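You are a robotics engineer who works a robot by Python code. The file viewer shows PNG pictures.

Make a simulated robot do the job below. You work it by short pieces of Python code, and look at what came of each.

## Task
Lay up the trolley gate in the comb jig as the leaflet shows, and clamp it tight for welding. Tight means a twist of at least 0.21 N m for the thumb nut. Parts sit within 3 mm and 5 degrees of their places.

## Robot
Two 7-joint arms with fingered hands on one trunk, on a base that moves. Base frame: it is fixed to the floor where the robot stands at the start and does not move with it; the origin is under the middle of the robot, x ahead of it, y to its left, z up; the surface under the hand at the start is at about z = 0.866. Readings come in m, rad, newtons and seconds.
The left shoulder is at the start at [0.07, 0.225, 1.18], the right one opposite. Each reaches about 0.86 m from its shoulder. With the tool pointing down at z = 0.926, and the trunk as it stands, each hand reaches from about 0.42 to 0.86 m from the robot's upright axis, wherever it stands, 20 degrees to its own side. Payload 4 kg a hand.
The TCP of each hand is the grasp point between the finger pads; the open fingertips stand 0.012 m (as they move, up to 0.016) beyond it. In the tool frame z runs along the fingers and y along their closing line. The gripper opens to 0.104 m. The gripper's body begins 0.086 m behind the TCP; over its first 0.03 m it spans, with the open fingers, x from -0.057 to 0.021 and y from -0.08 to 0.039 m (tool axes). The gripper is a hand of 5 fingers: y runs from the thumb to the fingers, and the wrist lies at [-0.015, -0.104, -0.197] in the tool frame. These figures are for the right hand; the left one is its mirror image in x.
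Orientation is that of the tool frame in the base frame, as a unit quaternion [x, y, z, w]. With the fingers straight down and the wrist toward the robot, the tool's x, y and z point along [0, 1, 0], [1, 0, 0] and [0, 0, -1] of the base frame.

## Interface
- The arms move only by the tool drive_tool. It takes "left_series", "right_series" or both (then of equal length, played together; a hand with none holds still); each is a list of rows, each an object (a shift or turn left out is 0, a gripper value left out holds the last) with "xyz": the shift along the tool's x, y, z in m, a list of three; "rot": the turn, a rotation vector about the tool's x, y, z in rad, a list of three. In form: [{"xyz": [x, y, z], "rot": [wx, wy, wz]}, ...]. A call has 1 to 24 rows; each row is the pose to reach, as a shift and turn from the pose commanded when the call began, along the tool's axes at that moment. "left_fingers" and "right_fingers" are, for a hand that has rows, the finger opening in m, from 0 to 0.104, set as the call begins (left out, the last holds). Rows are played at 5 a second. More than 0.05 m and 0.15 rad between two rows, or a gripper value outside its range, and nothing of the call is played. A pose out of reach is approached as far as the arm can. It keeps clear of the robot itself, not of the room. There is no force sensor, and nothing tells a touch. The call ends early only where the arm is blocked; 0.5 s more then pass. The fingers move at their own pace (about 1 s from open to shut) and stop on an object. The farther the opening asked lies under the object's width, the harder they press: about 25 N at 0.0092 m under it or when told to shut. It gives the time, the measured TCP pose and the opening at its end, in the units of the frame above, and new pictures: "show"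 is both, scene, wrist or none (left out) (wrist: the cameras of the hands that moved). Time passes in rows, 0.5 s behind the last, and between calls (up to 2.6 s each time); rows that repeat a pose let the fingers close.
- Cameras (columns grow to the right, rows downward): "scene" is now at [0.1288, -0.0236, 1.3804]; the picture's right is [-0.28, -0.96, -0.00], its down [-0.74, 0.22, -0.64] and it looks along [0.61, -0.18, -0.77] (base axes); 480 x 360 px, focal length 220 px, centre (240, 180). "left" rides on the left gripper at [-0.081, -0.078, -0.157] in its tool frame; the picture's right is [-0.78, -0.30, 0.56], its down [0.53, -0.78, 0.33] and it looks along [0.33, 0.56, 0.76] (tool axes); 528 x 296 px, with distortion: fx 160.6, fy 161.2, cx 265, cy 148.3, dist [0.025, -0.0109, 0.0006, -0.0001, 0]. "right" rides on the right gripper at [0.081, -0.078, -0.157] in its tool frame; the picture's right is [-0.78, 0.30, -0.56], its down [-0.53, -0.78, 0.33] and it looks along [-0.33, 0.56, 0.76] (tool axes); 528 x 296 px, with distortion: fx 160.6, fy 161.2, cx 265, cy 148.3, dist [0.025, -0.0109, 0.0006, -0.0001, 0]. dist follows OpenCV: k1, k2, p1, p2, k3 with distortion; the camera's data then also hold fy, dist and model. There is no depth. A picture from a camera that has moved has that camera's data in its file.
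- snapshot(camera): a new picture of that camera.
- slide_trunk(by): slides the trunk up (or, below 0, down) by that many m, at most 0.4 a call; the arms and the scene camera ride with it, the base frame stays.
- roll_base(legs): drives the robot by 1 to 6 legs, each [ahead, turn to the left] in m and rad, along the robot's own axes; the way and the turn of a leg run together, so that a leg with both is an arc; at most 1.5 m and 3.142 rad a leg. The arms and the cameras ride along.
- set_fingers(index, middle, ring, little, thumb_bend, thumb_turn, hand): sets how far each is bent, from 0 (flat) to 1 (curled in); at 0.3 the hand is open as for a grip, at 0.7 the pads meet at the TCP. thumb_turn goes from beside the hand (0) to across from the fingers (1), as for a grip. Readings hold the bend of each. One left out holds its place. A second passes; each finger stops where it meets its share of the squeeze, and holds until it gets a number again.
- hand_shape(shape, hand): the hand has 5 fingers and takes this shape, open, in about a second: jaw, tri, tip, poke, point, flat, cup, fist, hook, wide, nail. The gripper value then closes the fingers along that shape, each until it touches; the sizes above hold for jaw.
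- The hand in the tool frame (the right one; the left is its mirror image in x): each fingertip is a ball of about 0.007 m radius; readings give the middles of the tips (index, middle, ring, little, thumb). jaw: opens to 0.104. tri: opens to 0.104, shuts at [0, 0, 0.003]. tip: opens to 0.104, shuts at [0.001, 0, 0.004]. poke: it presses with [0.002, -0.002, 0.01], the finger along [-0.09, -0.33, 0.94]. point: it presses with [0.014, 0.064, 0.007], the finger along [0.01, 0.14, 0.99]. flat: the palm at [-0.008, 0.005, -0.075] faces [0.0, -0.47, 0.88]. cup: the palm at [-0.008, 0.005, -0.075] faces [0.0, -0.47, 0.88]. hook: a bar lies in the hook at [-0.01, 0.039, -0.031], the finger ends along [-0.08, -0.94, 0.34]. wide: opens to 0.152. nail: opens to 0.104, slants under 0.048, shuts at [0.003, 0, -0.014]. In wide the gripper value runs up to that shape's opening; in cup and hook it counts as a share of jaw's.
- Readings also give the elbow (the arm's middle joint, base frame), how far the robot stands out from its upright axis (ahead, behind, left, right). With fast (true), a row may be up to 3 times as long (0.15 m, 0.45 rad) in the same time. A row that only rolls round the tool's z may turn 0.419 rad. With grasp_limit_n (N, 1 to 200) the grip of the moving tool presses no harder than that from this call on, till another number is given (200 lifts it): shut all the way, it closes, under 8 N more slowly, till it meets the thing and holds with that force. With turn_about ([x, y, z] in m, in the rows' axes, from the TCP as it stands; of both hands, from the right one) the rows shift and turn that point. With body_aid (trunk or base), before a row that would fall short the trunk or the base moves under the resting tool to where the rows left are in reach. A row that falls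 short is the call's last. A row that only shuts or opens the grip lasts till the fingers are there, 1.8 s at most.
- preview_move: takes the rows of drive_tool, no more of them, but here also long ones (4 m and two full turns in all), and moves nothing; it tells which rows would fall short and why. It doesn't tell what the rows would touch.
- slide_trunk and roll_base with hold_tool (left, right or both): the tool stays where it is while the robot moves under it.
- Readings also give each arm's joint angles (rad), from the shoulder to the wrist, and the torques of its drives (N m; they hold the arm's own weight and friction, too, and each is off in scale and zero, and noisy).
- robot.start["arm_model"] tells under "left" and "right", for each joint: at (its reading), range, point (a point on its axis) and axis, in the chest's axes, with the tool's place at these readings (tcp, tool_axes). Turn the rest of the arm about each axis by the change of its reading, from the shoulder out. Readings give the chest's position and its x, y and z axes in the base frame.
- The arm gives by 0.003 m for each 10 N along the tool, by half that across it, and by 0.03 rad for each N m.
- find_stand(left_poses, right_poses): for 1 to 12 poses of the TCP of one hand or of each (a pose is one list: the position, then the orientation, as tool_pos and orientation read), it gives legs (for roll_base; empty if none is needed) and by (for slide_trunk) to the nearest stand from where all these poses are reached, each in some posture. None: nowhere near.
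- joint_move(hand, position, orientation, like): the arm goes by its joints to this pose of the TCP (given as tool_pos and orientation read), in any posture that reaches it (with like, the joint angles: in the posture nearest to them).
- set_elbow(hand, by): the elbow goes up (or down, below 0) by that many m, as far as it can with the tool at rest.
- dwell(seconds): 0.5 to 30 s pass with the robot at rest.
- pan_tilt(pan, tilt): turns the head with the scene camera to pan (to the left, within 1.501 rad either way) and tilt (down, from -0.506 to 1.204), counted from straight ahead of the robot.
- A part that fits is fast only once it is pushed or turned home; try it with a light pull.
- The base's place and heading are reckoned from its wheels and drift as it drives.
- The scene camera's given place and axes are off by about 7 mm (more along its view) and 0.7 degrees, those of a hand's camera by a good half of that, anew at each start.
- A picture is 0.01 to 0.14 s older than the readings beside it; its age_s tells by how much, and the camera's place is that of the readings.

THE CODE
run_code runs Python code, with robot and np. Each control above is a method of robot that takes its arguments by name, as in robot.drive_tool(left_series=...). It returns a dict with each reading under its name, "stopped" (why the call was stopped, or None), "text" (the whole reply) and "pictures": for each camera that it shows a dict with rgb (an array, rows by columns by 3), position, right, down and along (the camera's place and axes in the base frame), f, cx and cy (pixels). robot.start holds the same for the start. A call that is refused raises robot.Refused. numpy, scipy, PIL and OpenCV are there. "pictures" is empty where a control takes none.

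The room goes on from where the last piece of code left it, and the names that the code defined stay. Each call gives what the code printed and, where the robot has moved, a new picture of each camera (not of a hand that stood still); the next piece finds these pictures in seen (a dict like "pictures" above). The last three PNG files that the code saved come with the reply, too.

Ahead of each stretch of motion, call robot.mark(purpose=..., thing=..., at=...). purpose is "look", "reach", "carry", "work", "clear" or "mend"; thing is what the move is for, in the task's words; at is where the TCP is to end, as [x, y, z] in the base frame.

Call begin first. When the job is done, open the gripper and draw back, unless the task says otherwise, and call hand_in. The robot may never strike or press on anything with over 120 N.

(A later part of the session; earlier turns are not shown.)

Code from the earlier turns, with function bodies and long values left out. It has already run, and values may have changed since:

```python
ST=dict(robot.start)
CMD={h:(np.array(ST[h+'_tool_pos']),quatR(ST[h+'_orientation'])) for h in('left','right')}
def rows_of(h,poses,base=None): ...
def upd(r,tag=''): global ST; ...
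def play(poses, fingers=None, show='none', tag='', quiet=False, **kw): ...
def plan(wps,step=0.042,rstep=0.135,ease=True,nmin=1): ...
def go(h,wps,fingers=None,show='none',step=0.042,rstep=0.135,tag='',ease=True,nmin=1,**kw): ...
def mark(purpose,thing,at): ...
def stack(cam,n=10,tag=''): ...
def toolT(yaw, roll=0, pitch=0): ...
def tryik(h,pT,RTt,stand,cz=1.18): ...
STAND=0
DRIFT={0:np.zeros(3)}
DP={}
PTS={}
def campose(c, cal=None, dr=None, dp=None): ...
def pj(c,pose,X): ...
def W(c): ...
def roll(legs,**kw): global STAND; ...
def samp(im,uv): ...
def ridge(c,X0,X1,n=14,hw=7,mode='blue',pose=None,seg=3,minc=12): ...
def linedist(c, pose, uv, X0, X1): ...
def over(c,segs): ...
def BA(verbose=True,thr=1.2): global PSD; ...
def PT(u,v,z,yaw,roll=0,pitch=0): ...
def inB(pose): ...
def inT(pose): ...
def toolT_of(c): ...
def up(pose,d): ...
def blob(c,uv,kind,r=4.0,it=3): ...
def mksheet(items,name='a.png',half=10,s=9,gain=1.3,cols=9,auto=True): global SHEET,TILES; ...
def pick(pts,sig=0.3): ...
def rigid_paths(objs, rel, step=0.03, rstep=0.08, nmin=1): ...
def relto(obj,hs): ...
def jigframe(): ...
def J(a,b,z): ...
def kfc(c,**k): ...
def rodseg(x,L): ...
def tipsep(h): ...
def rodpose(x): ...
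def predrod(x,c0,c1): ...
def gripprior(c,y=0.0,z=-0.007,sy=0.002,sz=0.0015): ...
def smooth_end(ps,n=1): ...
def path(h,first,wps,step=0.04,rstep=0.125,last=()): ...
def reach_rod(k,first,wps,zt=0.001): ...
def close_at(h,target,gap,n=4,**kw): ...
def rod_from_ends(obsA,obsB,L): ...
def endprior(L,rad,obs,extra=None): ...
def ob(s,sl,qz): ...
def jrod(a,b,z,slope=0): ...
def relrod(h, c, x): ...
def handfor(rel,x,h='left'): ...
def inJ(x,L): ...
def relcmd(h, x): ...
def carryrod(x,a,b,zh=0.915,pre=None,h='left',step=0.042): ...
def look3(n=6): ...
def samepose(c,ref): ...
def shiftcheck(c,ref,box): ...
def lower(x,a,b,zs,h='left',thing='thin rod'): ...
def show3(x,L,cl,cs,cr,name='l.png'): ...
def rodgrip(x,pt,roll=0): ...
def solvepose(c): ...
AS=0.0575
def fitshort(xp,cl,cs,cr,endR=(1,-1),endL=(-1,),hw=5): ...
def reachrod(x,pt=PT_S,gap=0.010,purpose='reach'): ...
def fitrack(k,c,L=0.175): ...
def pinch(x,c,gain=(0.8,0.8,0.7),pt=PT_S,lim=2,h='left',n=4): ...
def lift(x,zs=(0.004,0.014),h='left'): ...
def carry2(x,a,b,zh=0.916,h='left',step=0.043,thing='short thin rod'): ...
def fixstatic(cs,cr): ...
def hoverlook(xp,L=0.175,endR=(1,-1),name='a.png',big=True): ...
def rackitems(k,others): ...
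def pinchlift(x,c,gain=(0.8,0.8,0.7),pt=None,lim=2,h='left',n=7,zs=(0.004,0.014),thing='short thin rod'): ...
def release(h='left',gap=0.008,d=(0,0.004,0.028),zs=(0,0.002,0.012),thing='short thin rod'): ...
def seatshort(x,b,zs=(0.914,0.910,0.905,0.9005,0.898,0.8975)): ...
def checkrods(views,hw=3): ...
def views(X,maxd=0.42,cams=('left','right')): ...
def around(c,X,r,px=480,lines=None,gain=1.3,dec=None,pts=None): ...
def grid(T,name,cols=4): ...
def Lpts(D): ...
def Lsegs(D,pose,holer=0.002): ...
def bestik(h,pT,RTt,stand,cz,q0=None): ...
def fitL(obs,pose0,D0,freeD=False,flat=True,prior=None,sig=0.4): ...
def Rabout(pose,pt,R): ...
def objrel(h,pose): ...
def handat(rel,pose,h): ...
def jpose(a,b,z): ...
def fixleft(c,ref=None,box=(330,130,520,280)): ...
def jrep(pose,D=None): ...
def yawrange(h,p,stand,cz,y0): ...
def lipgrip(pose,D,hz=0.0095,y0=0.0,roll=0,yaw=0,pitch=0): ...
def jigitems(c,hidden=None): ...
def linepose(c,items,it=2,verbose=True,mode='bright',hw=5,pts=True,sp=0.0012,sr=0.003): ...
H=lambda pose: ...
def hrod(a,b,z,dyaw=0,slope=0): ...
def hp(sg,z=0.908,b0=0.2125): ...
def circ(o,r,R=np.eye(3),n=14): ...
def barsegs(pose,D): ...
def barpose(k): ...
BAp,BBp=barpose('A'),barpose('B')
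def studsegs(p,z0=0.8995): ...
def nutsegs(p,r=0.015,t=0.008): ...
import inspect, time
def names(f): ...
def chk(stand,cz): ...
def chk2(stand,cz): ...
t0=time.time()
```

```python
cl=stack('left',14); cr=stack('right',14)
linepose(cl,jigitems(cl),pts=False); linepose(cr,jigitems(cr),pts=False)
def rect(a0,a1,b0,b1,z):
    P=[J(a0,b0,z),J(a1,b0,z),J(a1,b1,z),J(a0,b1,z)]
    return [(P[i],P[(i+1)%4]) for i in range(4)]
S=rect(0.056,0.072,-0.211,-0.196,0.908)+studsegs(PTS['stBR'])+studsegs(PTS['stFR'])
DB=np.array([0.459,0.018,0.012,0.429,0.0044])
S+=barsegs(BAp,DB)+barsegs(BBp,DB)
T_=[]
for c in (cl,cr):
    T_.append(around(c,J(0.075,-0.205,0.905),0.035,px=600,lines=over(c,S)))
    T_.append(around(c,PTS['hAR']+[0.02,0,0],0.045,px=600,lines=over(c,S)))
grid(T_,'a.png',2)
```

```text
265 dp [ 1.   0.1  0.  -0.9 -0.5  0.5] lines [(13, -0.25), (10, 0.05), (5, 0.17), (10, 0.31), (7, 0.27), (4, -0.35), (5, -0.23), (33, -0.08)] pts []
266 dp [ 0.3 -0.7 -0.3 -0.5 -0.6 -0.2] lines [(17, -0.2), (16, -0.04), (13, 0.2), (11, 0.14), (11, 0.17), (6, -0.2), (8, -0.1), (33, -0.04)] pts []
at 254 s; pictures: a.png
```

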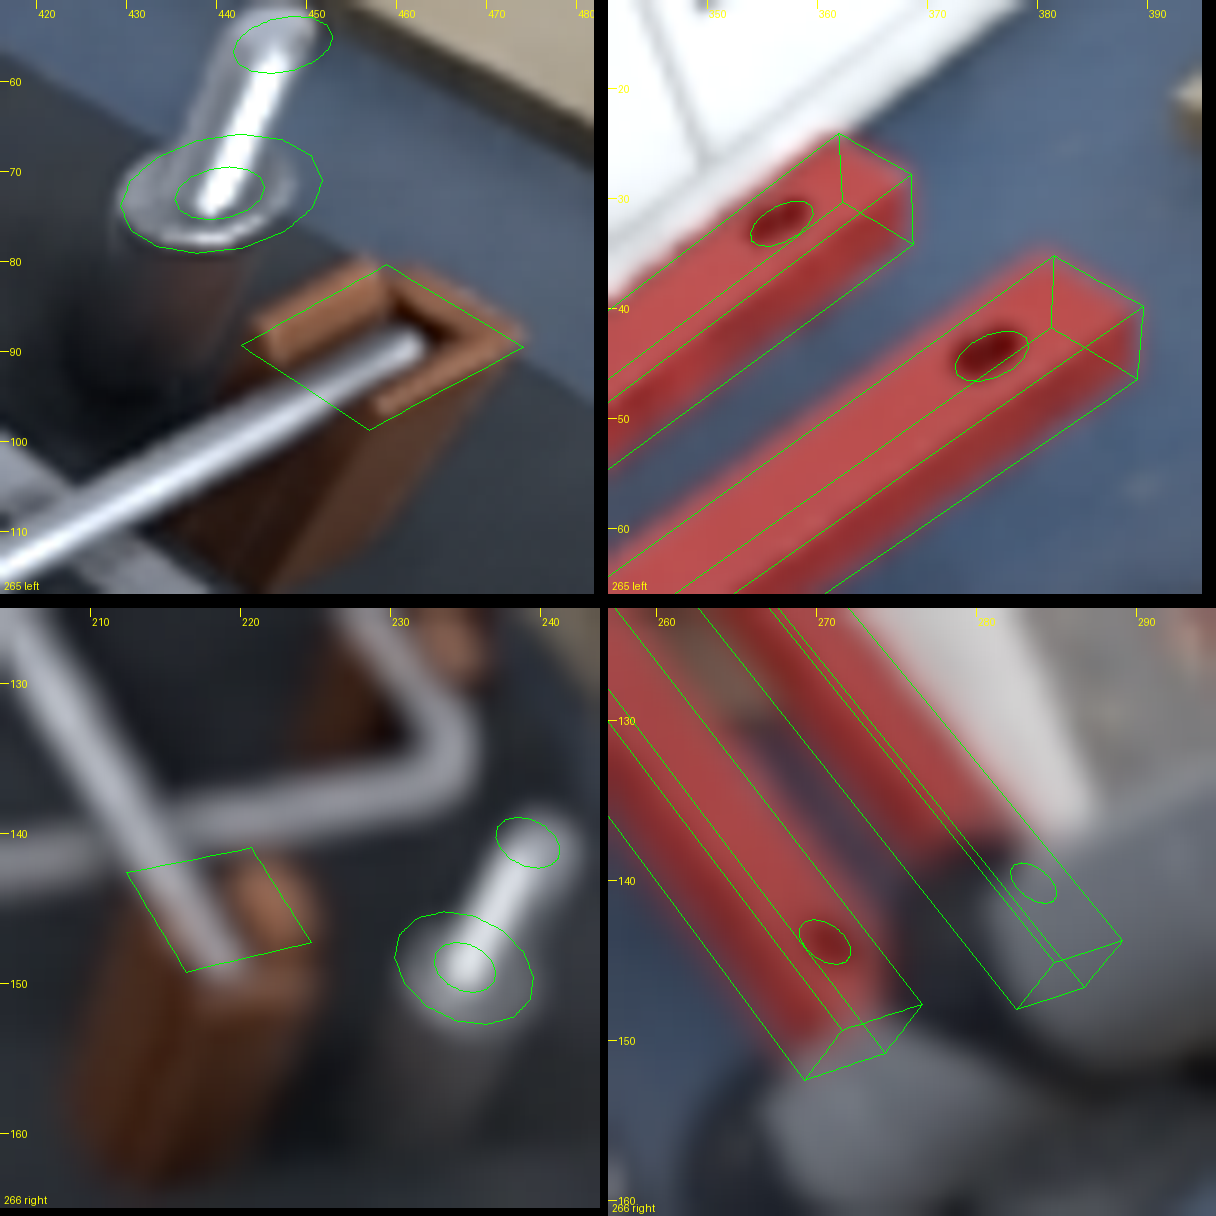

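```python
import copy
CM0=copy.deepcopy(CMD)
mark('reach','clamp bar',inB(PT(0.747,0.052,0.93,0))[0])
r=roll([[0.022,0.46]],hold_tool='both')
CMride=copy.deepcopy(CMD)
CMD.update(copy.deepcopy(CM0))
from scipy.spatial.transform import Rotation as Rot
for h in ('left','right'):
    p=np.array(ST[h+'_tool_pos']); R=Rot.from_quat(ST[h+'_orientation']).as_matrix()
    print(h,'meas-cmd',np.round((p-CMD[h][0])*1000,1),np.round(Rot.from_matrix(R@CMD[h][1].T).as_rotvec(),4))
print(ST['text'][:1500])
r=robot.pan_tilt(pan=-0.10,tilt=0.88); upd(r,'pan')
print(ST['head pan, tilt'],ST['robot x, y, heading'],ST['chest position'])
```

```text
None [0.0392, -0.0959, -0.136] [ 0.0544 -0.0854  0.    ] 4.207773986220803 [0.0381, -0.0952, 1.2261] [267]
L t=258.5 T=[ 0.6075 -0.1241  0.9553] err_mm=[  20.1 -252.5    1.5] rot=[ 0.005  0.002 -0.456] gap=0.009 q=[1.114, 0.126, -1.265, 1.627, 0.511, -1.573, 1.243] tq=[17.3, -1.62, 5.44, 3.2, -0.24, 0.33, -0.1]
R t=258.5 T=[ 0.5925 -0.4471  0.976 ] err_mm=[-125.7 -281.7    0. ] rot=[-0.002 -0.    -0.46 ] gap=0.0062 q=[0.641, 1.436, -0.819, 1.599, 2.267, -0.789, -0.838] tq=[8.76, 11.08, 7.94, 1.93, 0.63, 0.27, 0.08]
left meas-cmd [2.3 3.3 1.5] [ 0.0052 -0.0003  0.0064]
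right meas-cmd [0.9 1.8 0. ] [-0.0019  0.0005  0.0028]
t: 258.5
left_tool_pos: [0.571, -0.2486, 0.9553]
left_orientation: [0.777, 0.629, -0.018, 0.014]
left_finger_gap: 0.009
left_shape: tri
left_bend: [0.66, 0.65, 0.95, 0.96, 0.66, 1.0]
left_fingertips: [[-0.0092, 0.012, 0.0041], [0.0086, 0.0124, 0.0056], [0.0247, -0.0064, -0.055], [0.0361, -0.0085, -0.0628], [0.001, -0.0132, 0.0032]]
left_joint angles: [1.114, 0.126, -1.265, 1.627, 0.511, -1.573, 1.243]
left_joint torques: [17.3, -1.62, 5.44, 3.2, -0.24, 0.33, -0.1]
left_elbow: [0.4327, 0.0981, 1.0876]
right_tool_pos: [0.4888, -0.5613, 0.976]
right_orientation: [0.505, 0.847, 0.165, -0.026]
right_finger_gap: 0.0062
right_shape: tri
right_bend: [0.66, 0.67, 0.95, 0.96, 0.68, 1.0]
right_fingertips: [[0.0089, 0.011, 0.0042], [-0.0088, 0.0108, 0.004], [-0.0249, -0.0073, -0.0559], [-0.037, -0.0072, -0.0621], [-0.0014, -0.0121, 0.003]]
right_joint angles: [0.641, 1.436, -0.819, 1.599, 2.267, -0.789, -0.838]
right_joint torques: [8.76, 11.08, 7.94, 1.93, 0.63, 0.27, 0.08]
right_elbow: [0.0751, -0.6572, 1.186]
trunk travel left (down, up): [-0.721, 0.219]
robot x, y, heading: [0.0392, -0.0959, -0.136]
stands out: [0.601, 0.27, 0.31, 0.613]
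chest position: [0.0381, -0.0952, 1.2261]
chest axes: [[0.9903, -0.139, 0.0], [0.139, 0.9903, 0.0002], [0.0, -0.0002, 1.0]]
head pan, tilt: [0.421, 0.881]
[-0.099, 0.881] [0.0392, -0.0959, -0.136] [0.0383, -0.0953, 1.2261]
at 260 s; pictures: scene
```

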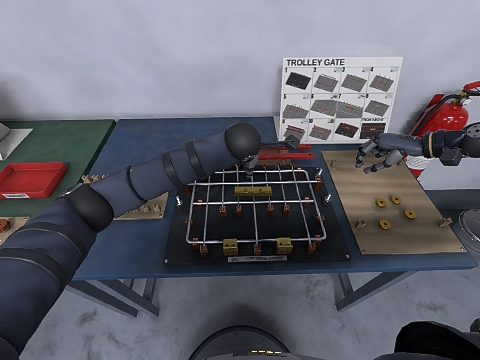

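```python
for h in ('left','right'):
    CMD[h]=(np.array(ST[h+'_tool_pos']),Rot.from_quat(ST[h+'_orientation']).as_matrix())
cl,cs,cr=look3(10)
print(cl['id'],cs['id'],cr['id'],cl['stand'],DRIFT)
mksheet([(cs,'sFL sFR sBR stFL stFR stBR hAR hBR n1 n2 n3 n4 trFL trFR rkFR pinL pinR t1 t4'),(cl,'sBR stBR hAR hBR trBL brFR stFL pinL pinR'),(cr,'sFR sBR stFR stBR stFL hAR trFL n1 pinL pinR t3 t4')],name='a.png')
```

```text
269 270 271 6 {0: array([0., 0., 0.]), 1: array([ 0., -0.,  0.]), 2: array([ 0.001 , -0.0016, -0.0104]), 3: array([-0.003 , -0.0017,  0.0089]), 4: array([-0.0022, -0.0003, -0.0039]), 5: array([-0.0028, -0.0003,  0.001 ]), 6: array([-0.0028, -0.0003,  0.001 ])}
at 260 s; pictures: a.png
```

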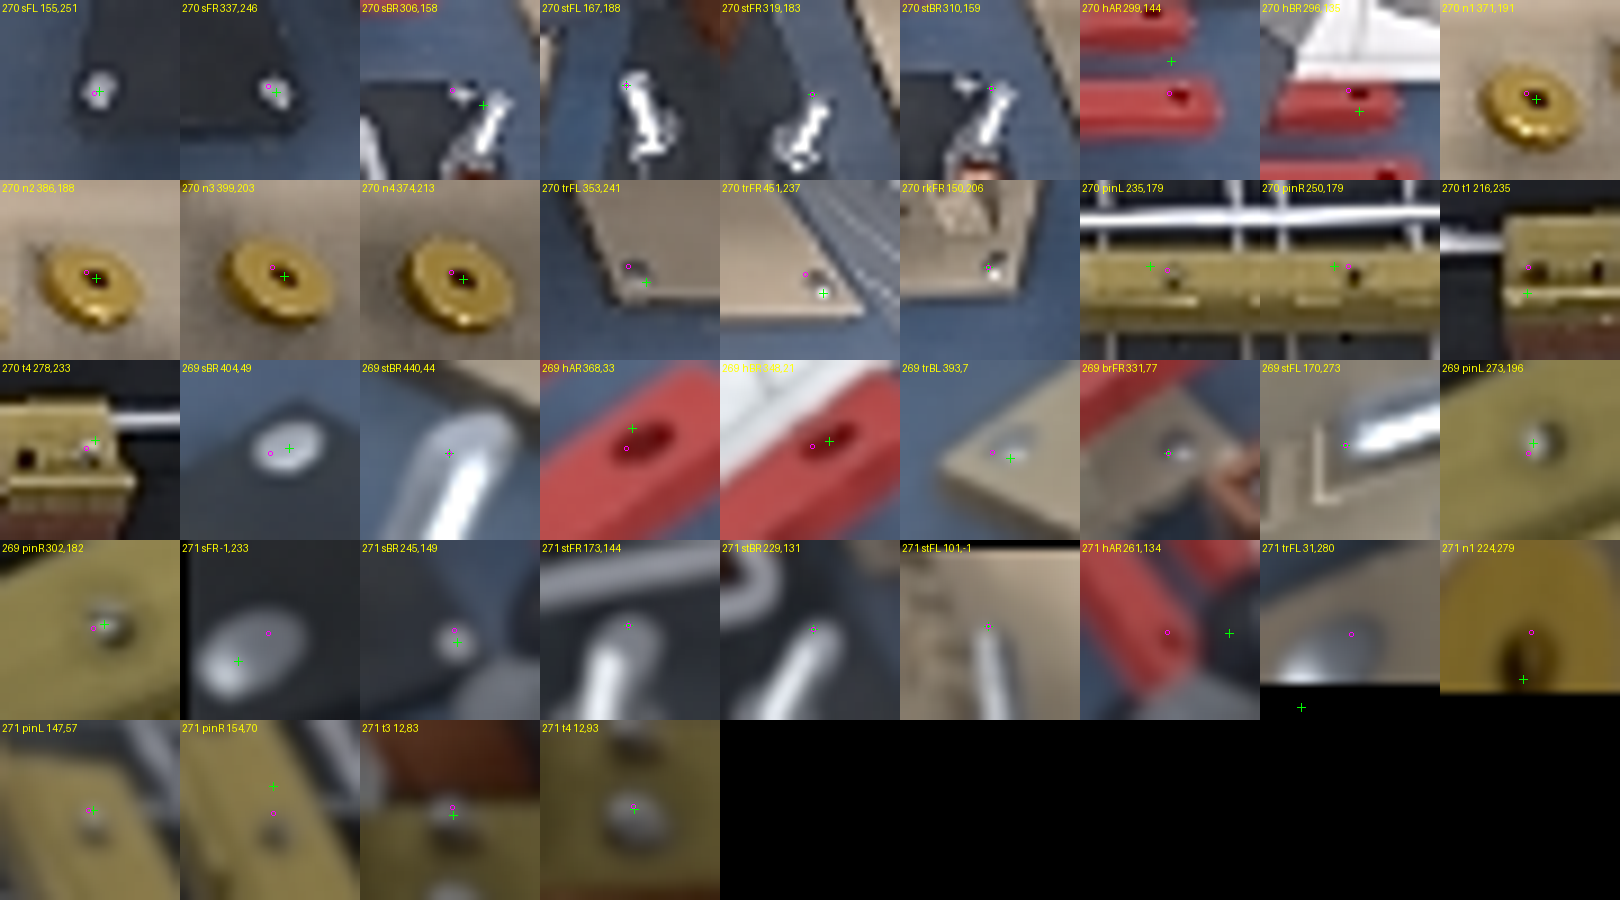

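```python
pick([(99,91),(276,92),(463,94),(635,81),(819,101),(999,99),(1180,97),(1358,94),(1536,99),(96,278),(284,276),(463,279),(818,285),(994,267),
      (287,447),(470,432),(642,442),(828,441),(1012,445),(1179,449),(253,653),(457,642),(632,641),(816,643),(988,634),(1172,641),(1530,668)])
P0=copy.deepcopy(PTS)
BA(False)
JC,JA=jigframe()
print(DRIFT,JC,JA)
for k in ['stFL','stBL','stFR','stBR','hAL','hAR','hBL','hBR','n1','n2','n3','n4']: print(k,np.round(PTS[k],4),np.round((PTS[k]-P0[k])*1000,1))
for c in (cl,cs,cr): print(c['id'],np.round(DP[c['id']]*1000,1))
linepose(cl,jigitems(cl)); linepose(cr,jigitems(cr))
print(inT(CMD['left']),inT(CMD['right']))
```

```text
scene [ 0.3  7.  -4.5 12.3  2.8  7. ] sd [0.9 1.  0.7 1.4 1.1 0.7]
left [ 2.4  1.6 -2.3 -3.8 -5.6  0.2] sd [0.4 0.4 0.6 0.8 0.8 0.8]
right [-2.4 -1.   2.4  0.8 -1.3 -4.7] sd [0.4 0.4 0.6 0.9 0.8 0.7]
drift 2 [  1.1  -1.6 -10.7]
drift 3 [-3.1 -1.9  9.3]
drift 4 [-2.1  0.  -4.5]
drift 5 [-2.9 -0.6  1.5]
drift 6 [-3.1 -0.7  5.5]
{0: array([0., 0., 0.]), 1: array([ 0., -0.,  0.]), 2: array([ 0.0011, -0.0016, -0.0107]), 3: array([-0.0031, -0.0019,  0.0093]), 4: array([-0.0021,  0.    , -0.0045]), 5: array([-0.0029, -0.0006,  0.0015]), 6: array([-0.0031, -0.0007,  0.0055])} [ 0.5403 -0.1347  0.    ] -0.2605112796657642
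stFL [0.5439 0.0803 0.9234] [ 0.2  0.1 -0. ]
stBL [0.6394 0.0797 0.9234] [0.6 0.3 0.1]
stFR [ 0.5418 -0.3495  0.9233] [ 0.3 -0.2 -0.1]
stBR [ 0.6373 -0.3497  0.9233] [ 0.4 -0.3  0. ]
hAL [0.7479 0.0792 0.882 ] [ 0.4  0.2 -0. ]
hAR [ 0.7466 -0.3506  0.8818] [ 0.2 -0.1 -0.1]
hBL [0.7985 0.079  0.8818] [0.4 0.3 0. ]
hBR [ 0.7967 -0.3507  0.8818] [ 0.3 -0.1 -0.1]
n1 [ 0.543  -0.5224  0.8728] [ 0.1 -0.3  0.1]
n2 [ 0.5527 -0.5732  0.8727] [ 0.2 -0.3  0.1]
n3 [ 0.5006 -0.5878  0.8726] [ 0.1 -0.3  0.1]
n4 [ 0.4695 -0.4993  0.8728] [ 0.1 -0.2  0.2]
269 [-0.5 -0.4  0.2 -0.3 -0.3 -0.4]
270 [ 0.2  0.   0.  -0.  -0.1  0.2]
271 [ 0.   0.3 -0.1  0.1 -0.  -0.3]
269 dp [ 0.  -0.4  0.4  0.3  0.  -1.8] lines [(13, -0.46), (11, 0.12), (5, 0.05), (10, 0.39), (8, 0.45), (3, 0.01), (5, -0.14), (31, -0.47)] pts [[0.1, -0.0], [0.3, 1.3], [0.0, -0.0], [-0.1, -0.1], [-0.2, 0.0], [0.1, 0.1]]
271 dp [ 0.   0.3 -0.2  0.2  0.1 -1. ] lines [(17, -0.34), (16, -0.13), (14, 0.18), (11, 0.05), (10, -0.05), (6, -0.17), (9, -0.12), (32, -0.37)] pts [[-0.2, 0.4], [-0.0, -0.1], [-0.6, -0.1], [0.1, -0.2], [0.4, -0.2], [-0.1, 0.1], [-0.0, -0.4]]
(array([ 0.6079, -0.1219,  0.9552]), array([[-0.0052,  1.    , -0.0007],
       [ 0.9989,  0.0051, -0.0456],
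       [-0.0456, -0.0009, -0.999 ]])) (array([ 0.5942, -0.4448,  0.976 ]), array([[-0.6581,  0.751 ,  0.0546],
       [ 0.7229,  0.6099,  0.3248],
       [ 0.2106,  0.2532, -0.9442]]))
at 260 s; pictures: none, as the robot has not moved
```

```python
T_=[]
for c,sg in ((cl,1),(cr,-1)):
    p,R=toolT_of(c)
    S=[]
    for x in (0.0,0.012,0.026):
        S+=circ(p+R@np.array([sg*x,0,-0.0015]),0.0044,R)
    for y in (-0.0095,0.0095):
        for z in (-0.0015,0.0105):
            S.append((p+R@np.array([sg*0.042,y,z]),p+R@np.array([-sg*0.1,y,z])))
    T_.append(around(c,p,0.06,px=780,lines=over(c,S),gain=1.6))
grid(T_,'a.png',2)
```

```text
at 260 s; pictures: a.png
```

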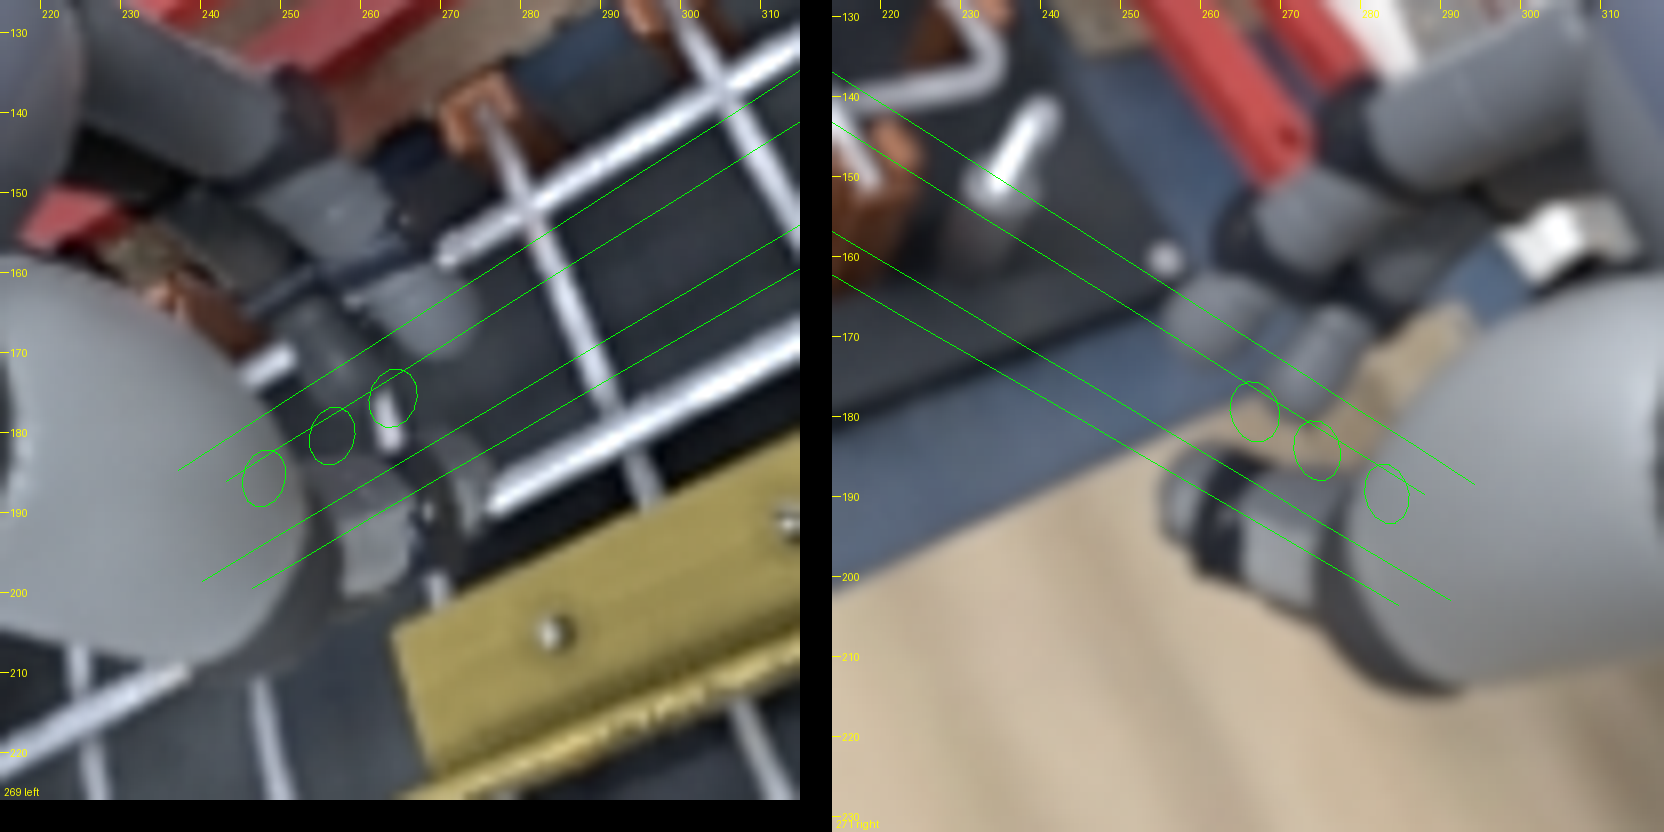

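```python
def prev(poses):
    kw={h+'_series':rows_of(h,p) for h,p in poses.items()}
    r=robot.preview_move(**kw); print(r['text'][:500])
GA={'left':PTS['hAL']+[0,-0.008,0],'right':PTS['hAR']+[0,0.008,0]}
yA=-np.degrees(np.arctan2(PTS['hAL'][0]-PTS['hAR'][0],PTS['hAL'][1]-PTS['hAR'][1])); print(yA)
wl=[inB(PT(0.715,0.025,0.955,yA)),inB(PT(GA['left'][0],GA['left'][1],0.925,yA)),inB(PT(GA['left'][0],GA['left'][1],0.906,yA))]
wr=[inB(PT(0.715,-0.365,0.96,yA+6)),inB(PT(GA['right'][0],GA['right'][1],0.925,yA)),inB(PT(GA['right'][0],GA['right'][1],0.906,yA))]
ps=plan({'left':wl,'right':wr},step=0.036,rstep=0.12)
print(len(ps['left']))
for a,b in zip(ps['left'],ps['right']): print(np.round(inT(a)[0],3),np.round(inT(b)[0],3))
prev(ps)
```

```text
-0.17425115056465046
11
[ 0.615 -0.122  0.955] [ 0.596 -0.449  0.975]
[ 0.628 -0.123  0.955] [ 0.6   -0.458  0.973]
[ 0.641 -0.124  0.955] [ 0.604 -0.466  0.971]
[ 0.654 -0.125  0.955] [ 0.608 -0.475  0.969]
[ 0.667 -0.126  0.955] [ 0.612 -0.483  0.966]
[ 0.68  -0.126  0.955] [ 0.616 -0.492  0.964]
[ 0.693 -0.127  0.955] [ 0.62  -0.5    0.962]
[ 0.706 -0.128  0.955] [ 0.624 -0.509  0.96 ]
[ 0.728 -0.109  0.94 ] [ 0.642 -0.501  0.942]
[ 0.749 -0.09   0.922] [ 0.66  -0.494  0.922]
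[ 0.749 -0.09   0.906] [ 0.66  -0.494  0.906]
every row is in reach
left fingertips at the last pose, as now bent (base frame): [[0.721, -0.261, 0.902], [0.729, -0.245, 0.901], [0.718, -0.222, 0.961], [0.722, -0.212, 0.968], [0.702, -0.242, 0.903]]
right fingertips at the last pose, as now bent (base frame): [[0.556, -0.619, 0.902], [0.548, -0.636, 0.902], [0.525, -0.643, 0.962], [0.519, -0.653, 0.968], [0.531, -0.619, 0.903]]
at 260 s; pictures: scene
```

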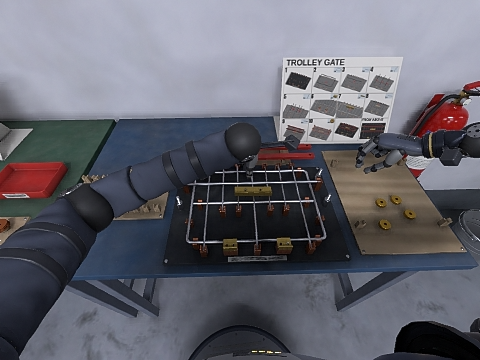

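```python
print(inT(PT(0.715,0.025,0.955,0)))
wl=[PT(0.715,0.025,0.955,yA),PT(GA['left'][0],GA['left'][1],0.925,yA),PT(GA['left'][0],GA['left'][1],0.906,yA)]
wr=[PT(0.715,-0.365,0.96,yA+6),PT(GA['right'][0],GA['right'][1],0.925,yA),PT(GA['right'][0],GA['right'][1],0.906,yA)]
ps=plan({'left':wl,'right':wr},step=0.036,rstep=0.12)
print(len(ps['left']))
for a,b in zip(ps['left'],ps['right']): print(np.round(inT(a)[0],3),np.round(inT(b)[0],3))
prev(ps)
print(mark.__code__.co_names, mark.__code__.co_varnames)
```

```text
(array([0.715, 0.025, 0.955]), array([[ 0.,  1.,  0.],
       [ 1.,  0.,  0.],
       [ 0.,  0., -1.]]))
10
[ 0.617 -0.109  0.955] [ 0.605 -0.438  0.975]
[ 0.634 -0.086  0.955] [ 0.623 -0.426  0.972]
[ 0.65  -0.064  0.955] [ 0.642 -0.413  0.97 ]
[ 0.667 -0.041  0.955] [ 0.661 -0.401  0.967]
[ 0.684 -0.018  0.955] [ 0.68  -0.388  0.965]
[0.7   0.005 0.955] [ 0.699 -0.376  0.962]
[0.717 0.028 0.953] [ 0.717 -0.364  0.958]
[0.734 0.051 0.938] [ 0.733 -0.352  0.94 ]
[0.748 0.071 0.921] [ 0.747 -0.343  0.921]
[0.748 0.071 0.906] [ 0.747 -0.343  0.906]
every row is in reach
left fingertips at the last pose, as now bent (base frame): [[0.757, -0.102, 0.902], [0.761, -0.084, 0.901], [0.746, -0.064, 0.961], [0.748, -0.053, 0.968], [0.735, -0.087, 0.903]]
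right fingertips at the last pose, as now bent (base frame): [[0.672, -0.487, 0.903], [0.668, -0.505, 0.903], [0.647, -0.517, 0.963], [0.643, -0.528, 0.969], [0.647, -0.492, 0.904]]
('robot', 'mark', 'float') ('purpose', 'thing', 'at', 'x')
at 260 s; pictures: scene
```

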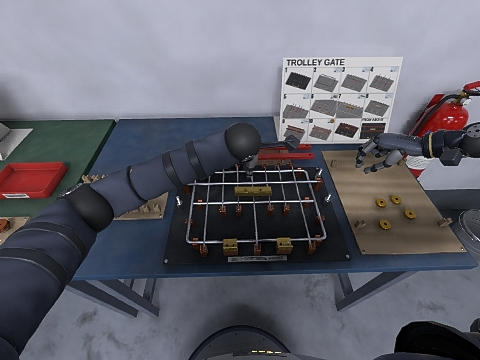

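```python
mark('reach','clamp bar',wl[-1][0])
r=play(ps,{'left':0.032,'right':0.032},tag='overA',grasp_limit_n=18)
cl,cs,cr=look3(8)
BAp=barpose('A'); BBp=barpose('B')
T_=[]
for c,k in ((cl,'hAL'),(cr,'hAR')):
    S=barsegs(BAp,DB)+barsegs(BBp,DB)
    T_.append(around(c,PTS[k],0.07,px=780,lines=over(c,S),gain=1.4))
grid(T_,'a.png',2)
```

```text
L t=262.3 T=[0.7485 0.0718 0.9063] err_mm=[0.6 0.6 0.3] rot=[-0.005 -0.003  0.005] gap=0.0315 q=[1.121, 0.358, -1.159, 1.19, 0.672, -1.117, 0.745] tq=[19.53, 1.59, 4.78, 3.7, -0.14, 0.6, -0.01]
R t=262.3 T=[ 0.7481 -0.3414  0.9066] err_mm=[1.5 1.1 0.6] rot=[ 0.001  0.002 -0.   ] gap=0.0294 q=[1.04, 0.787, -1.089, 1.375, 0.812, -1.052, 0.677] tq=[15.61, 3.78, 8.0, 4.02, -0.37, 0.53, 0.0]
at 262 s; pictures: scene, right, left, a.png
```

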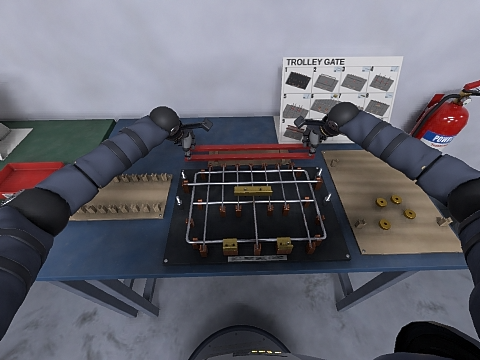

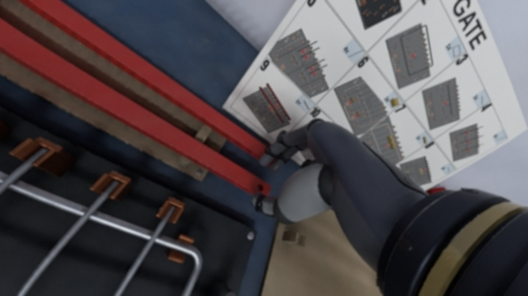

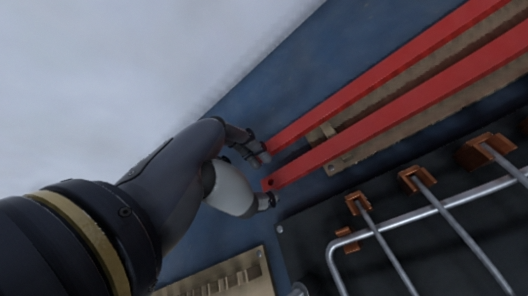

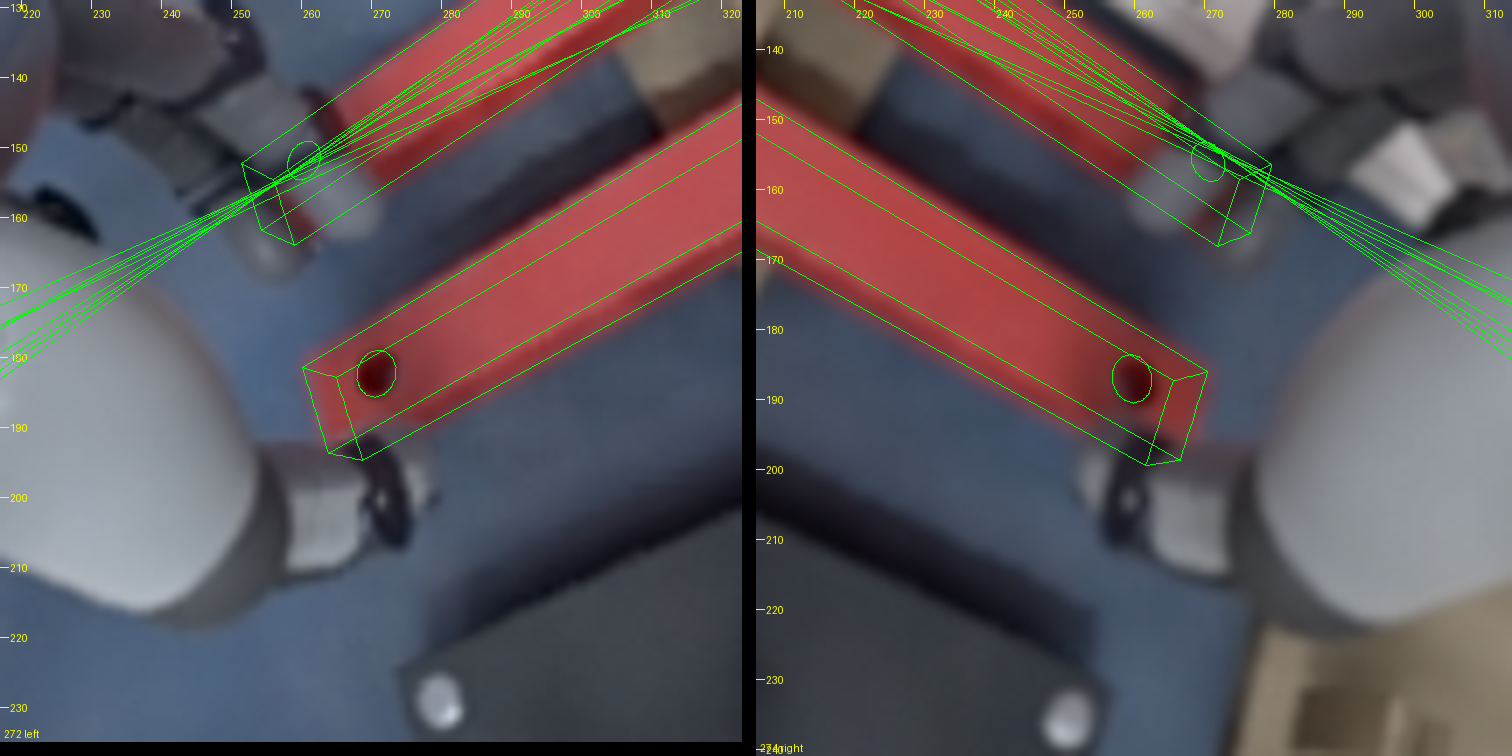

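```python
from scipy.ndimage import map_coordinates, gaussian_filter1d
from scipy.optimize import least_squares
def pjN(c,po,X):
    X=np.atleast_2d(X); o=np.asarray(pj(c,po,X)); return o.reshape(-1,2)
def edgepts(c,pose,D,ss,hw=3.0):
    # returns list of (kind, uv) for far-top silhouette (0), near-top crease (1), near-bottom silhouette (2)
    po=campose(c); p,R=pose; im=c['rgb'].astype(float)
    red=im[...,0]-0.5*(im[...,1]+im[...,2]); lum=im[...,1]+im[...,2]
    out=[]
    E=[(D[1]/2,0),(-D[1]/2,0),(-D[1]/2,-D[2])]
    for s in ss:
        X=np.array([p+R@np.array([x,s,z]) for x,z in E])
        dcam=(X[0]-po[0]); ax=po[1][:,2] if abs(np.linalg.norm(po[1][:,2])-1)<1e-3 else None
        if dcam@ax<0.45*np.linalg.norm(dcam): continue
        uv=pjN(c,po,X); uv2=pjN(c,po,X+R[:,1]*0.002)
        for k in (0,1,2):
            t=uv2[k]-uv[k]; t/=np.linalg.norm(t); n=np.array([-t[1],t[0]])
            if n@(uv[2]-uv[0])<0: n=-n
            q=np.arange(-hw-1,hw+1.01,0.2)
            P=uv[k][None,None]+q[:,None,None]*n+np.arange(-2,2.1,1)[None,:,None]*t
            H,Wd=red.shape
            if P[...,0].min()<1 or P[...,0].max()>Wd-2 or P[...,1].min()<1 or P[...,1].max()>H-2: continue
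            src=lum if k==1 else red
            pr=map_coordinates(src,[P[...,1]-OFF,P[...,0]-OFF],order=1).mean(1)
            g=np.gradient(gaussian_filter1d(pr,2.5),q)*(1 if k==0 else -1)
            m=np.abs(q)<=(hw if k!=1 else 1.5)
            i=np.argmax(np.where(m,g,-1e9))
            if g[i]<(8 if k!=1 else 6) or abs(q[i])>=(hw if k!=1 else 1.5)-0.1: continue
            w=np.clip(g-0.5*g[i],0,None)*(np.abs(q-q[i])<1.6)
            out.append((k,s,uv[k]+n*(w@q/w.sum())))
    return out
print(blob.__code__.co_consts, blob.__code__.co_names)
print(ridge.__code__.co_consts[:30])
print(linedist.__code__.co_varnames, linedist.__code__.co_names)
print(campose(cl)[1][:,2], cl['along'], cl['cx'],cl['cy'])
```

```text
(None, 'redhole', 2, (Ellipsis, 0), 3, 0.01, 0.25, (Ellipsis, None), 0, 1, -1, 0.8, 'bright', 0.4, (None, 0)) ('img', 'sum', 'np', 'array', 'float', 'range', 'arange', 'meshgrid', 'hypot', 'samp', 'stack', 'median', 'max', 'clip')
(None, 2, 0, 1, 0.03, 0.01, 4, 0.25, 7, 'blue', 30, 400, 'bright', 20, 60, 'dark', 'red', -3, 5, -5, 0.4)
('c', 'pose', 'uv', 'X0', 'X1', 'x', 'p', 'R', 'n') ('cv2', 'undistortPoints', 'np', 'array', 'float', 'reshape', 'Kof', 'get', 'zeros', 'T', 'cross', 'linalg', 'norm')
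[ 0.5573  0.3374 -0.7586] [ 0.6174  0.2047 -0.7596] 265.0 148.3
at 262 s; pictures: none, as the robot has not moved
```

```python
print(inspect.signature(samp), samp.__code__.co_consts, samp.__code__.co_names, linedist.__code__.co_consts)
g=np.zeros((10,10)); g[5,5]=1
try: print(samp(g,np.array([5.0,5.5]),np.array([5.0,5.5])))
except Exception as e: print('e',e)
```

```text
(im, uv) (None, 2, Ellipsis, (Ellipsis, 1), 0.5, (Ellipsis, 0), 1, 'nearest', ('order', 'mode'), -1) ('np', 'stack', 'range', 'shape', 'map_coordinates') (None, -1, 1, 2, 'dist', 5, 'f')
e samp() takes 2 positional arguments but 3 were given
at 262 s; pictures: none, as the robot has not moved
```

```python
OFF=0.5
print(samp(g,np.array([[5.0,5.0],[5.5,5.5]])))
def barmove(pose,x):
    return (pose[0]+x[:3], Rot.from_rotvec(x[3:6]).as_matrix()@pose[1])
def holeuv(c,pose,D,sg,r=4.5):
    X=pose[0]+pose[1]@np.array([0,sg*D[3]/2,0]); uv=pjN(c,campose(c),X)[0]
    im=c['rgb'].astype(float)[...,0]
    for _ in range(4):
        q=np.arange(-r-1,r+1.01,0.25); gx,gy=np.meshgrid(q,q); rr=np.hypot(gx,gy)
        v=samp(im,np.stack([uv[0]+gx,uv[1]+gy],-1))
        bg=np.median(v[(rr>r-0.3)&(rr<r+0.7)]); lo=v[rr<r].min()
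        w=np.clip((bg-v)/(bg-lo),0,1); w=np.clip((w-0.2)/0.3,0,1)*(rr<r)
        uv=uv+np.array([(w*gx).sum(),(w*gy).sum()])/w.sum()
    return uv,w.sum()*0.0625
def fitbar(views,pose,D,holes=(),freeD=False,it=2,prior=(0.003,0.003,0.002,0.01,0.05,0.01),verbose=True,hw=3.0):
    D=D.copy()
    for _ in range(it):
        E=[]
        for c,ss in views:
            e=edgepts(c,pose,D,ss,hw)
            for k in (0,1,2):
                uv=np.array([x[2] for x in e if x[0]==k])
                if len(uv)>=3: E.append((c,campose(c),k,uv))
        Hs=[(c,campose(c),sg,uv) for c,sg,uv in holes]
        def f(x,det=False):
            p,R=barmove(pose,x); d=D.copy()
            if freeD: d[1]+=x[6]; d[2]+=x[7]; d[3]+=x[8]
            L=[(d[1]/2,0),(-d[1]/2,0),(-d[1]/2,-d[2])]; r=[]; info=[]
            for c,po,k,uv in E:
                q=linedist(c,po,uv,p+R@np.array([L[k][0],-0.1,L[k][1]]),p+R@np.array([L[k][0],0.1,L[k][1]]))
                r.append(q/0.3*min(1,np.sqrt(8/len(q)))); info.append((c['cam'][0],k,len(q),round(float(np.mean(q)),2),round(float(np.std(q)),2)))
            for c,po,sg,uv in Hs:
                q=pjN(c,po,p+R@np.array([0,sg*d[3]/2,0]))[0]-uv; r.append(q/0.2); info.append((c['cam'][0],'h',sg,np.round(q,2).tolist()))
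            r.append(x[:6]/np.array(prior))
            if freeD: r.append(x[6:]/0.003)
            return info if det else np.concatenate(r)
        s=least_squares(f,np.zeros(9 if freeD else 6),loss='soft_l1',x_scale=0.001)
        info=f(s.x,True)
        pose=barmove(pose,s.x)
        if freeD: D[1:4]+=s.x[6:9]
    if verbose:
        print(info); print('D',np.round(D,4),'rot',np.round(np.degrees(Rot.from_matrix(pose[1]).as_rotvec()),2))
        for sg in (1,-1): print(' hole',sg,np.round(pose[0]+pose[1]@np.array([0,sg*D[3]/2,0]),4))
    return pose,D
DB=np.array([0.459,0.020,0.012,0.4298,0.004])
mksheet([(cl,'sBL hAL rkBR brFL stBL'),(cr,'sBR hAR brFR')],name='a.png')
hl=holeuv(cl,BAp,DB,1); hr=holeuv(cr,BAp,DB,-1); print(hl,hr)
pA,D_=fitbar([(cl,np.arange(-0.05,0.19,0.01)),(cr,np.arange(-0.19,0.05,0.01))],BAp,DB,holes=[(cl,1,hl[0]),(cr,-1,hr[0])],freeD=True,prior=(0.003,0.003,0.002,0.01,0.003,0.01))
```

```text
Traceback (most recent call last):
  File "code179", line 3, in <module>
    print(samp(g,np.array([[5.0,5.0],[5.5,5.5]])))
          ~~~~^^^^^^^^^^^^^^^^^^^^^^^^^^^^^^^^^^^
  File "code24", line 6, in samp
    return np.stack([map_coordinates(im[...,k],[uv[...,1]-0.5,uv[...,0]-0.5],order=1,mode='nearest') for k in range(im.shape[2])],-1)
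                                                                                                                    ~~~~~~~~^^^
IndexError: tuple index out of range
at 262 s; pictures: none, as the robot has not moved
```

```python
OFF=0.5
def barmove(pose,x):
    return (pose[0]+x[:3], Rot.from_rotvec(x[3:6]).as_matrix()@pose[1])
def holeuv(c,pose,D,sg,r=4.5):
    X=pose[0]+pose[1]@np.array([0,sg*D[3]/2,0]); uv=pjN(c,campose(c),X)[0]
    im=c['rgb'].astype(float)[...,:1]
    for _ in range(4):
        q=np.arange(-r-1,r+1.01,0.25); gx,gy=np.meshgrid(q,q); rr=np.hypot(gx,gy)
        v=samp(im,np.stack([uv[0]+gx,uv[1]+gy],-1))[...,0]
        bg=np.median(v[(rr>r-0.3)&(rr<r+0.7)]); lo=v[rr<r].min()
        w=np.clip((bg-v)/(bg-lo),0,1); w=np.clip((w-0.2)/0.3,0,1)*(rr<r)
        uv=uv+np.array([(w*gx).sum(),(w*gy).sum()])/w.sum()
    return uv,w.sum()*0.0625
def fitbar(views,pose,D,holes=(),freeD=False,it=2,prior=(0.003,0.003,0.002,0.01,0.05,0.01),verbose=True,hw=3.0):
    D=D.copy()
    for _ in range(it):
        E=[]
        for c,ss in views:
            e=edgepts(c,pose,D,ss,hw)
            for k in (0,1,2):
                uv=np.array([x[2] for x in e if x[0]==k])
                if len(uv)>=3: E.append((c,campose(c),k,uv))
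        Hs=[(c,campose(c),sg,uv) for c,sg,uv in holes]
        def f(x,det=False):
            p,R=barmove(pose,x); d=D.copy()
            if freeD: d[1]+=x[6]; d[2]+=x[7]; d[3]+=x[8]
            L=[(d[1]/2,0),(-d[1]/2,0),(-d[1]/2,-d[2])]; r=[]; info=[]
            for c,po,k,uv in E:
                q=linedist(c,po,uv,p+R@np.array([L[k][0],-0.1,L[k][1]]),p+R@np.array([L[k][0],0.1,L[k][1]]))
                r.append(q/0.3*min(1,np.sqrt(8/len(q)))); info.append((c['cam'][0],k,len(q),round(float(np.mean(q)),2),round(float(np.std(q)),2)))
            for c,po,sg,uv in Hs:
                q=pjN(c,po,p+R@np.array([0,sg*d[3]/2,0]))[0]-uv; r.append(q/0.2); info.append((c['cam'][0],'h',sg,np.round(q,2).tolist()))
            r.append(x[:6]/np.array(prior))
            if freeD: r.append(x[6:]/0.003)
            return info if det else np.concatenate(r)
        s=least_squares(f,np.zeros(9 if freeD else 6),loss='soft_l1',x_scale=0.001)
        info=f(s.x,True)
        pose=barmove(pose,s.x)
        if freeD: D[1:4]+=s.x[6:9]
    if verbose:
        print(info); print('D',np.round(D,4),'rot',np.round(np.degrees(Rot.from_matrix(pose[1]).as_rotvec()),2))
        for sg in (1,-1): print(' hole',sg,np.round(pose[0]+pose[1]@np.array([0,sg*D[3]/2,0]),4))
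    return pose,D
DB=np.array([0.459,0.020,0.012,0.4298,0.004])
mksheet([(cl,'sBL hAL rkBR brFL stBL'),(cr,'sBR hAR brFR')],name='a.png')
hl=holeuv(cl,BAp,DB,1); hr=holeuv(cr,BAp,DB,-1); print(hl,hr)
pA,D_=fitbar([(cl,np.arange(-0.05,0.19,0.01)),(cr,np.arange(-0.19,0.05,0.01))],BAp,DB,holes=[(cl,1,hl[0]),(cr,-1,hr[0])],freeD=True,prior=(0.003,0.003,0.002,0.01,0.003,0.01))
```

```text
(array([271.0635, 182.5049]), np.float64(30.845399873877845)) (array([259.9747, 188.5986]), np.float64(36.02161290067437))
[('l', 0, 24, -0.09, 0.15), ('l', 1, 22, -0.07, 0.09), ('l', 2, 23, -0.1, 0.1), ('r', 0, 24, 0.16, 0.15), ('r', 1, 23, 0.09, 0.18), ('r', 2, 24, 0.09, 0.26), ('l', 'h', 1, [-0.08, -0.29]), ('r', 'h', -1, [0.12, -1.62])]
D [0.459  0.0212 0.0107 0.4374 0.004 ] rot [-0.5  -0.02 -0.38]
 hole 1 [0.7525 0.0835 0.8717]
 hole -1 [ 0.7497 -0.3539  0.8754]
at 262 s; pictures: a.png
```

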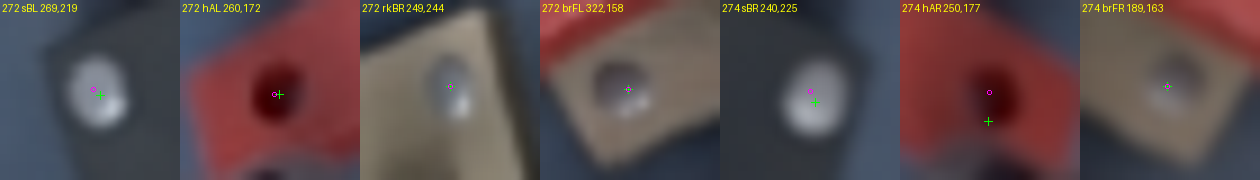

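```python
pick([(97,92),(449,88),(623,89),(815,97),(1174,86)])
def jigitems2(c):
    it=[]
    for b in (-0.135,0,0.135): it.append((jrod(0,b,0.8962,0),0.29,0.002,[(-0.11,-0.02),(0.075,0.115)],False))
    return it
print(jigitems(cl)[0],jigitems(cl)[3],jigitems(cl)[-1])
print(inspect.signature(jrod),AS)
linepose(cl,jigitems(cl)); linepose(cr,jigitems(cr))
def holeuv(c,pose,D,sg,r=4.3):
    X=pose[0]+pose[1]@np.array([0,sg*D[3]/2,0]); uv=pjN(c,campose(c),X)[0]
    im=c['rgb'].astype(float); im=(0.3*im[...,0]+0.6*im[...,1]+0.1*im[...,2])[...,None]
    for _ in range(5):
        q=np.arange(-r-1,r+1.01,0.25); gx,gy=np.meshgrid(q,q); rr=np.hypot(gx,gy)
        v=samp(im,np.stack([uv[0]+gx,uv[1]+gy],-1))[...,0]
        m=(rr>r-0.3)&(rr<r+0.5); A=np.c_[np.ones(m.sum()),gx[m],gy[m]]; co=np.linalg.lstsq(A,v[m],rcond=None)[0]
        bg=co[0]+co[1]*gx+co[2]*gy; lo=v[rr<r].min()
        w=np.clip((bg-v)/(bg-lo),0,1); w=np.clip((w-0.3)/0.3,0,1)*(rr<r)
        uv=uv+np.array([(w*gx).sum(),(w*gy).sum()])/w.sum()
    return uv,w.sum()*0.0625
hl=holeuv(cl,BAp,DB,1); hr=holeuv(cr,BAp,DB,-1); print(hl,hr)
pA,D_=fitbar([(cl,np.arange(-0.05,0.19,0.01)),(cr,np.arange(-0.19,0.05,0.01))],BAp,DB,holes=[(cl,1,hl[0]),(cr,-1,hr[0])],freeD=True,prior=(0.003,0.003,0.00001,0.00001,0.00001,0.01))
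print(PTS['hAL'],PTS['hAR'])
for c,h in ((cl,'left'),(cr,'right')):
    print(h,np.round(DP[c['id']]*1000,1),np.round(toolT_of(c)[0],4),np.round(inT(CMD[h])[0],4), np.round(np.array(ST[h+'_fingertips'])[[0,1,4]]*1000,1).tolist())
```

```text
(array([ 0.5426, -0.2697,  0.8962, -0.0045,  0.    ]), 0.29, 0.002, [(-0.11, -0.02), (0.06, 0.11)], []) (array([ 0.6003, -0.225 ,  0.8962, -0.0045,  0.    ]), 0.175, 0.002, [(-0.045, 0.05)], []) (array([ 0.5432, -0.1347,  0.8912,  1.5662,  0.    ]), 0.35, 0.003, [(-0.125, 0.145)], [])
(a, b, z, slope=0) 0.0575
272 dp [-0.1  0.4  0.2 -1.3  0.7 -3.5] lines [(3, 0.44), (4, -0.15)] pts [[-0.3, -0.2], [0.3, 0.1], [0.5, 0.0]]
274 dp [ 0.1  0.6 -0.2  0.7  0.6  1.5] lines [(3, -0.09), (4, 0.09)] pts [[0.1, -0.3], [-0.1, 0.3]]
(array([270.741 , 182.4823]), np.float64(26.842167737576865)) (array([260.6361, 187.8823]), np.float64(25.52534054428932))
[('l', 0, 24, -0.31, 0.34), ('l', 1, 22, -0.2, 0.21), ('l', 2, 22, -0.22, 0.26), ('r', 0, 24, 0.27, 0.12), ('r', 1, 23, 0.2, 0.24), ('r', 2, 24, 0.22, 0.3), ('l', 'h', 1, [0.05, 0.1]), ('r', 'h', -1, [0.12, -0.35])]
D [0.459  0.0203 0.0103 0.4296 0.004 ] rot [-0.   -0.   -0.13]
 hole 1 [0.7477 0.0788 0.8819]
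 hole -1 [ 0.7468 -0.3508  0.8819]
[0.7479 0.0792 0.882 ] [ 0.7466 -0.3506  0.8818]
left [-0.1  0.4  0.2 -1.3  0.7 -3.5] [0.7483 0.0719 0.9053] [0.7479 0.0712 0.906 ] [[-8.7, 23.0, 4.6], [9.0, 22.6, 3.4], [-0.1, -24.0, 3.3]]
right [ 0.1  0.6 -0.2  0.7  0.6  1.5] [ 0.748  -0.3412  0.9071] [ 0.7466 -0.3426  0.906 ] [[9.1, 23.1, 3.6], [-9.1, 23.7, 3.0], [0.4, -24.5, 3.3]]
at 262 s; pictures: none, as the robot has not moved
```

```python
DB=np.array([0.459,0.0202,0.0102,0.4297,0.004])
BAp=pA
gl=PT(0.7474,0.0706,0.8810,yA); gr=PT(0.7456,-0.3438,0.8798,yA)
mark('reach','clamp bar',gl[0])
r=play({'left':[up(gl,0.012),up(gl,0.003),gl],'right':[up(gr,0.012),up(gr,0.003),gr]},tag='downA')
r=play({'left':[gl]*4,'right':[gr]*4},{'left':0.0,'right':0.0},tag='closeA',grasp_limit_n=18)
for h in ('left','right'): print(h,tipsep(h),np.round(np.array(ST[h+'_fingertips'])[[0,1,4]]*1000,1).tolist())
cl,cs,cr=look3(6)
T_=[]
for c,k in ((cl,'hAL'),(cr,'hAR')):
    T_.append(around(c,PTS[k],0.06,px=780,lines=over(c,[s for s in barsegs(BAp,DB) if np.linalg.norm(s[0]-s[1])<0.1]),gain=1.4))
grid(T_,'a.png',2)
```

```text
L t=263.1 T=[0.7467 0.0709 0.8809] err_mm=[-0.7  0.3 -0.1] rot=[-0.003 -0.007  0.004] gap=0.0316 q=[1.091, 0.349, -1.189, 1.161, 0.651, -1.063, 0.768] tq=[19.31, 0.63, 4.71, 3.79, -0.15, 0.68, -0.01]
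R t=263.1 T=[ 0.747  -0.3455  0.8839] err_mm=[ 1.4 -1.7  4.1] rot=[ 0.003 -0.003  0.003] gap=0.0293 q=[0.995, 0.777, -1.096, 1.347, 0.782, -0.993, 0.684] tq=[13.85, 3.71, 6.62, 3.52, -0.25, 0.28, 0.07]
L t=265.8 T=[0.7457 0.0706 0.881 ] err_mm=[-1.7  0.   0. ] rot=[-0.004 -0.005  0.004] gap=0.0148 q=[1.091, 0.349, -1.189, 1.164, 0.649, -1.063, 0.77] tq=[20.19, 1.31, 5.31, 4.05, -0.18, 0.64, -0.04]
R t=265.8 T=[ 0.7465 -0.3436  0.88  ] err_mm=[0.9 0.2 0.2] rot=[0.001 0.002 0.001] gap=0.0136 q=[0.993, 0.777, -1.096, 1.347, 0.784, -0.995, 0.684] tq=[16.16, 4.73, 8.0, 4.87, -0.43, 0.5, 0.19]
left 0.0294 [[-9.2, 13.9, 3.5], [10.2, 14.1, 3.2], [-0.1, -15.4, 3.1]]
right 0.03005 [[9.0, 14.8, 4.1], [-8.1, 15.5, 4.1], [-0.1, -14.9, 2.9]]
at 266 s; pictures: scene, right, left, a.png
```

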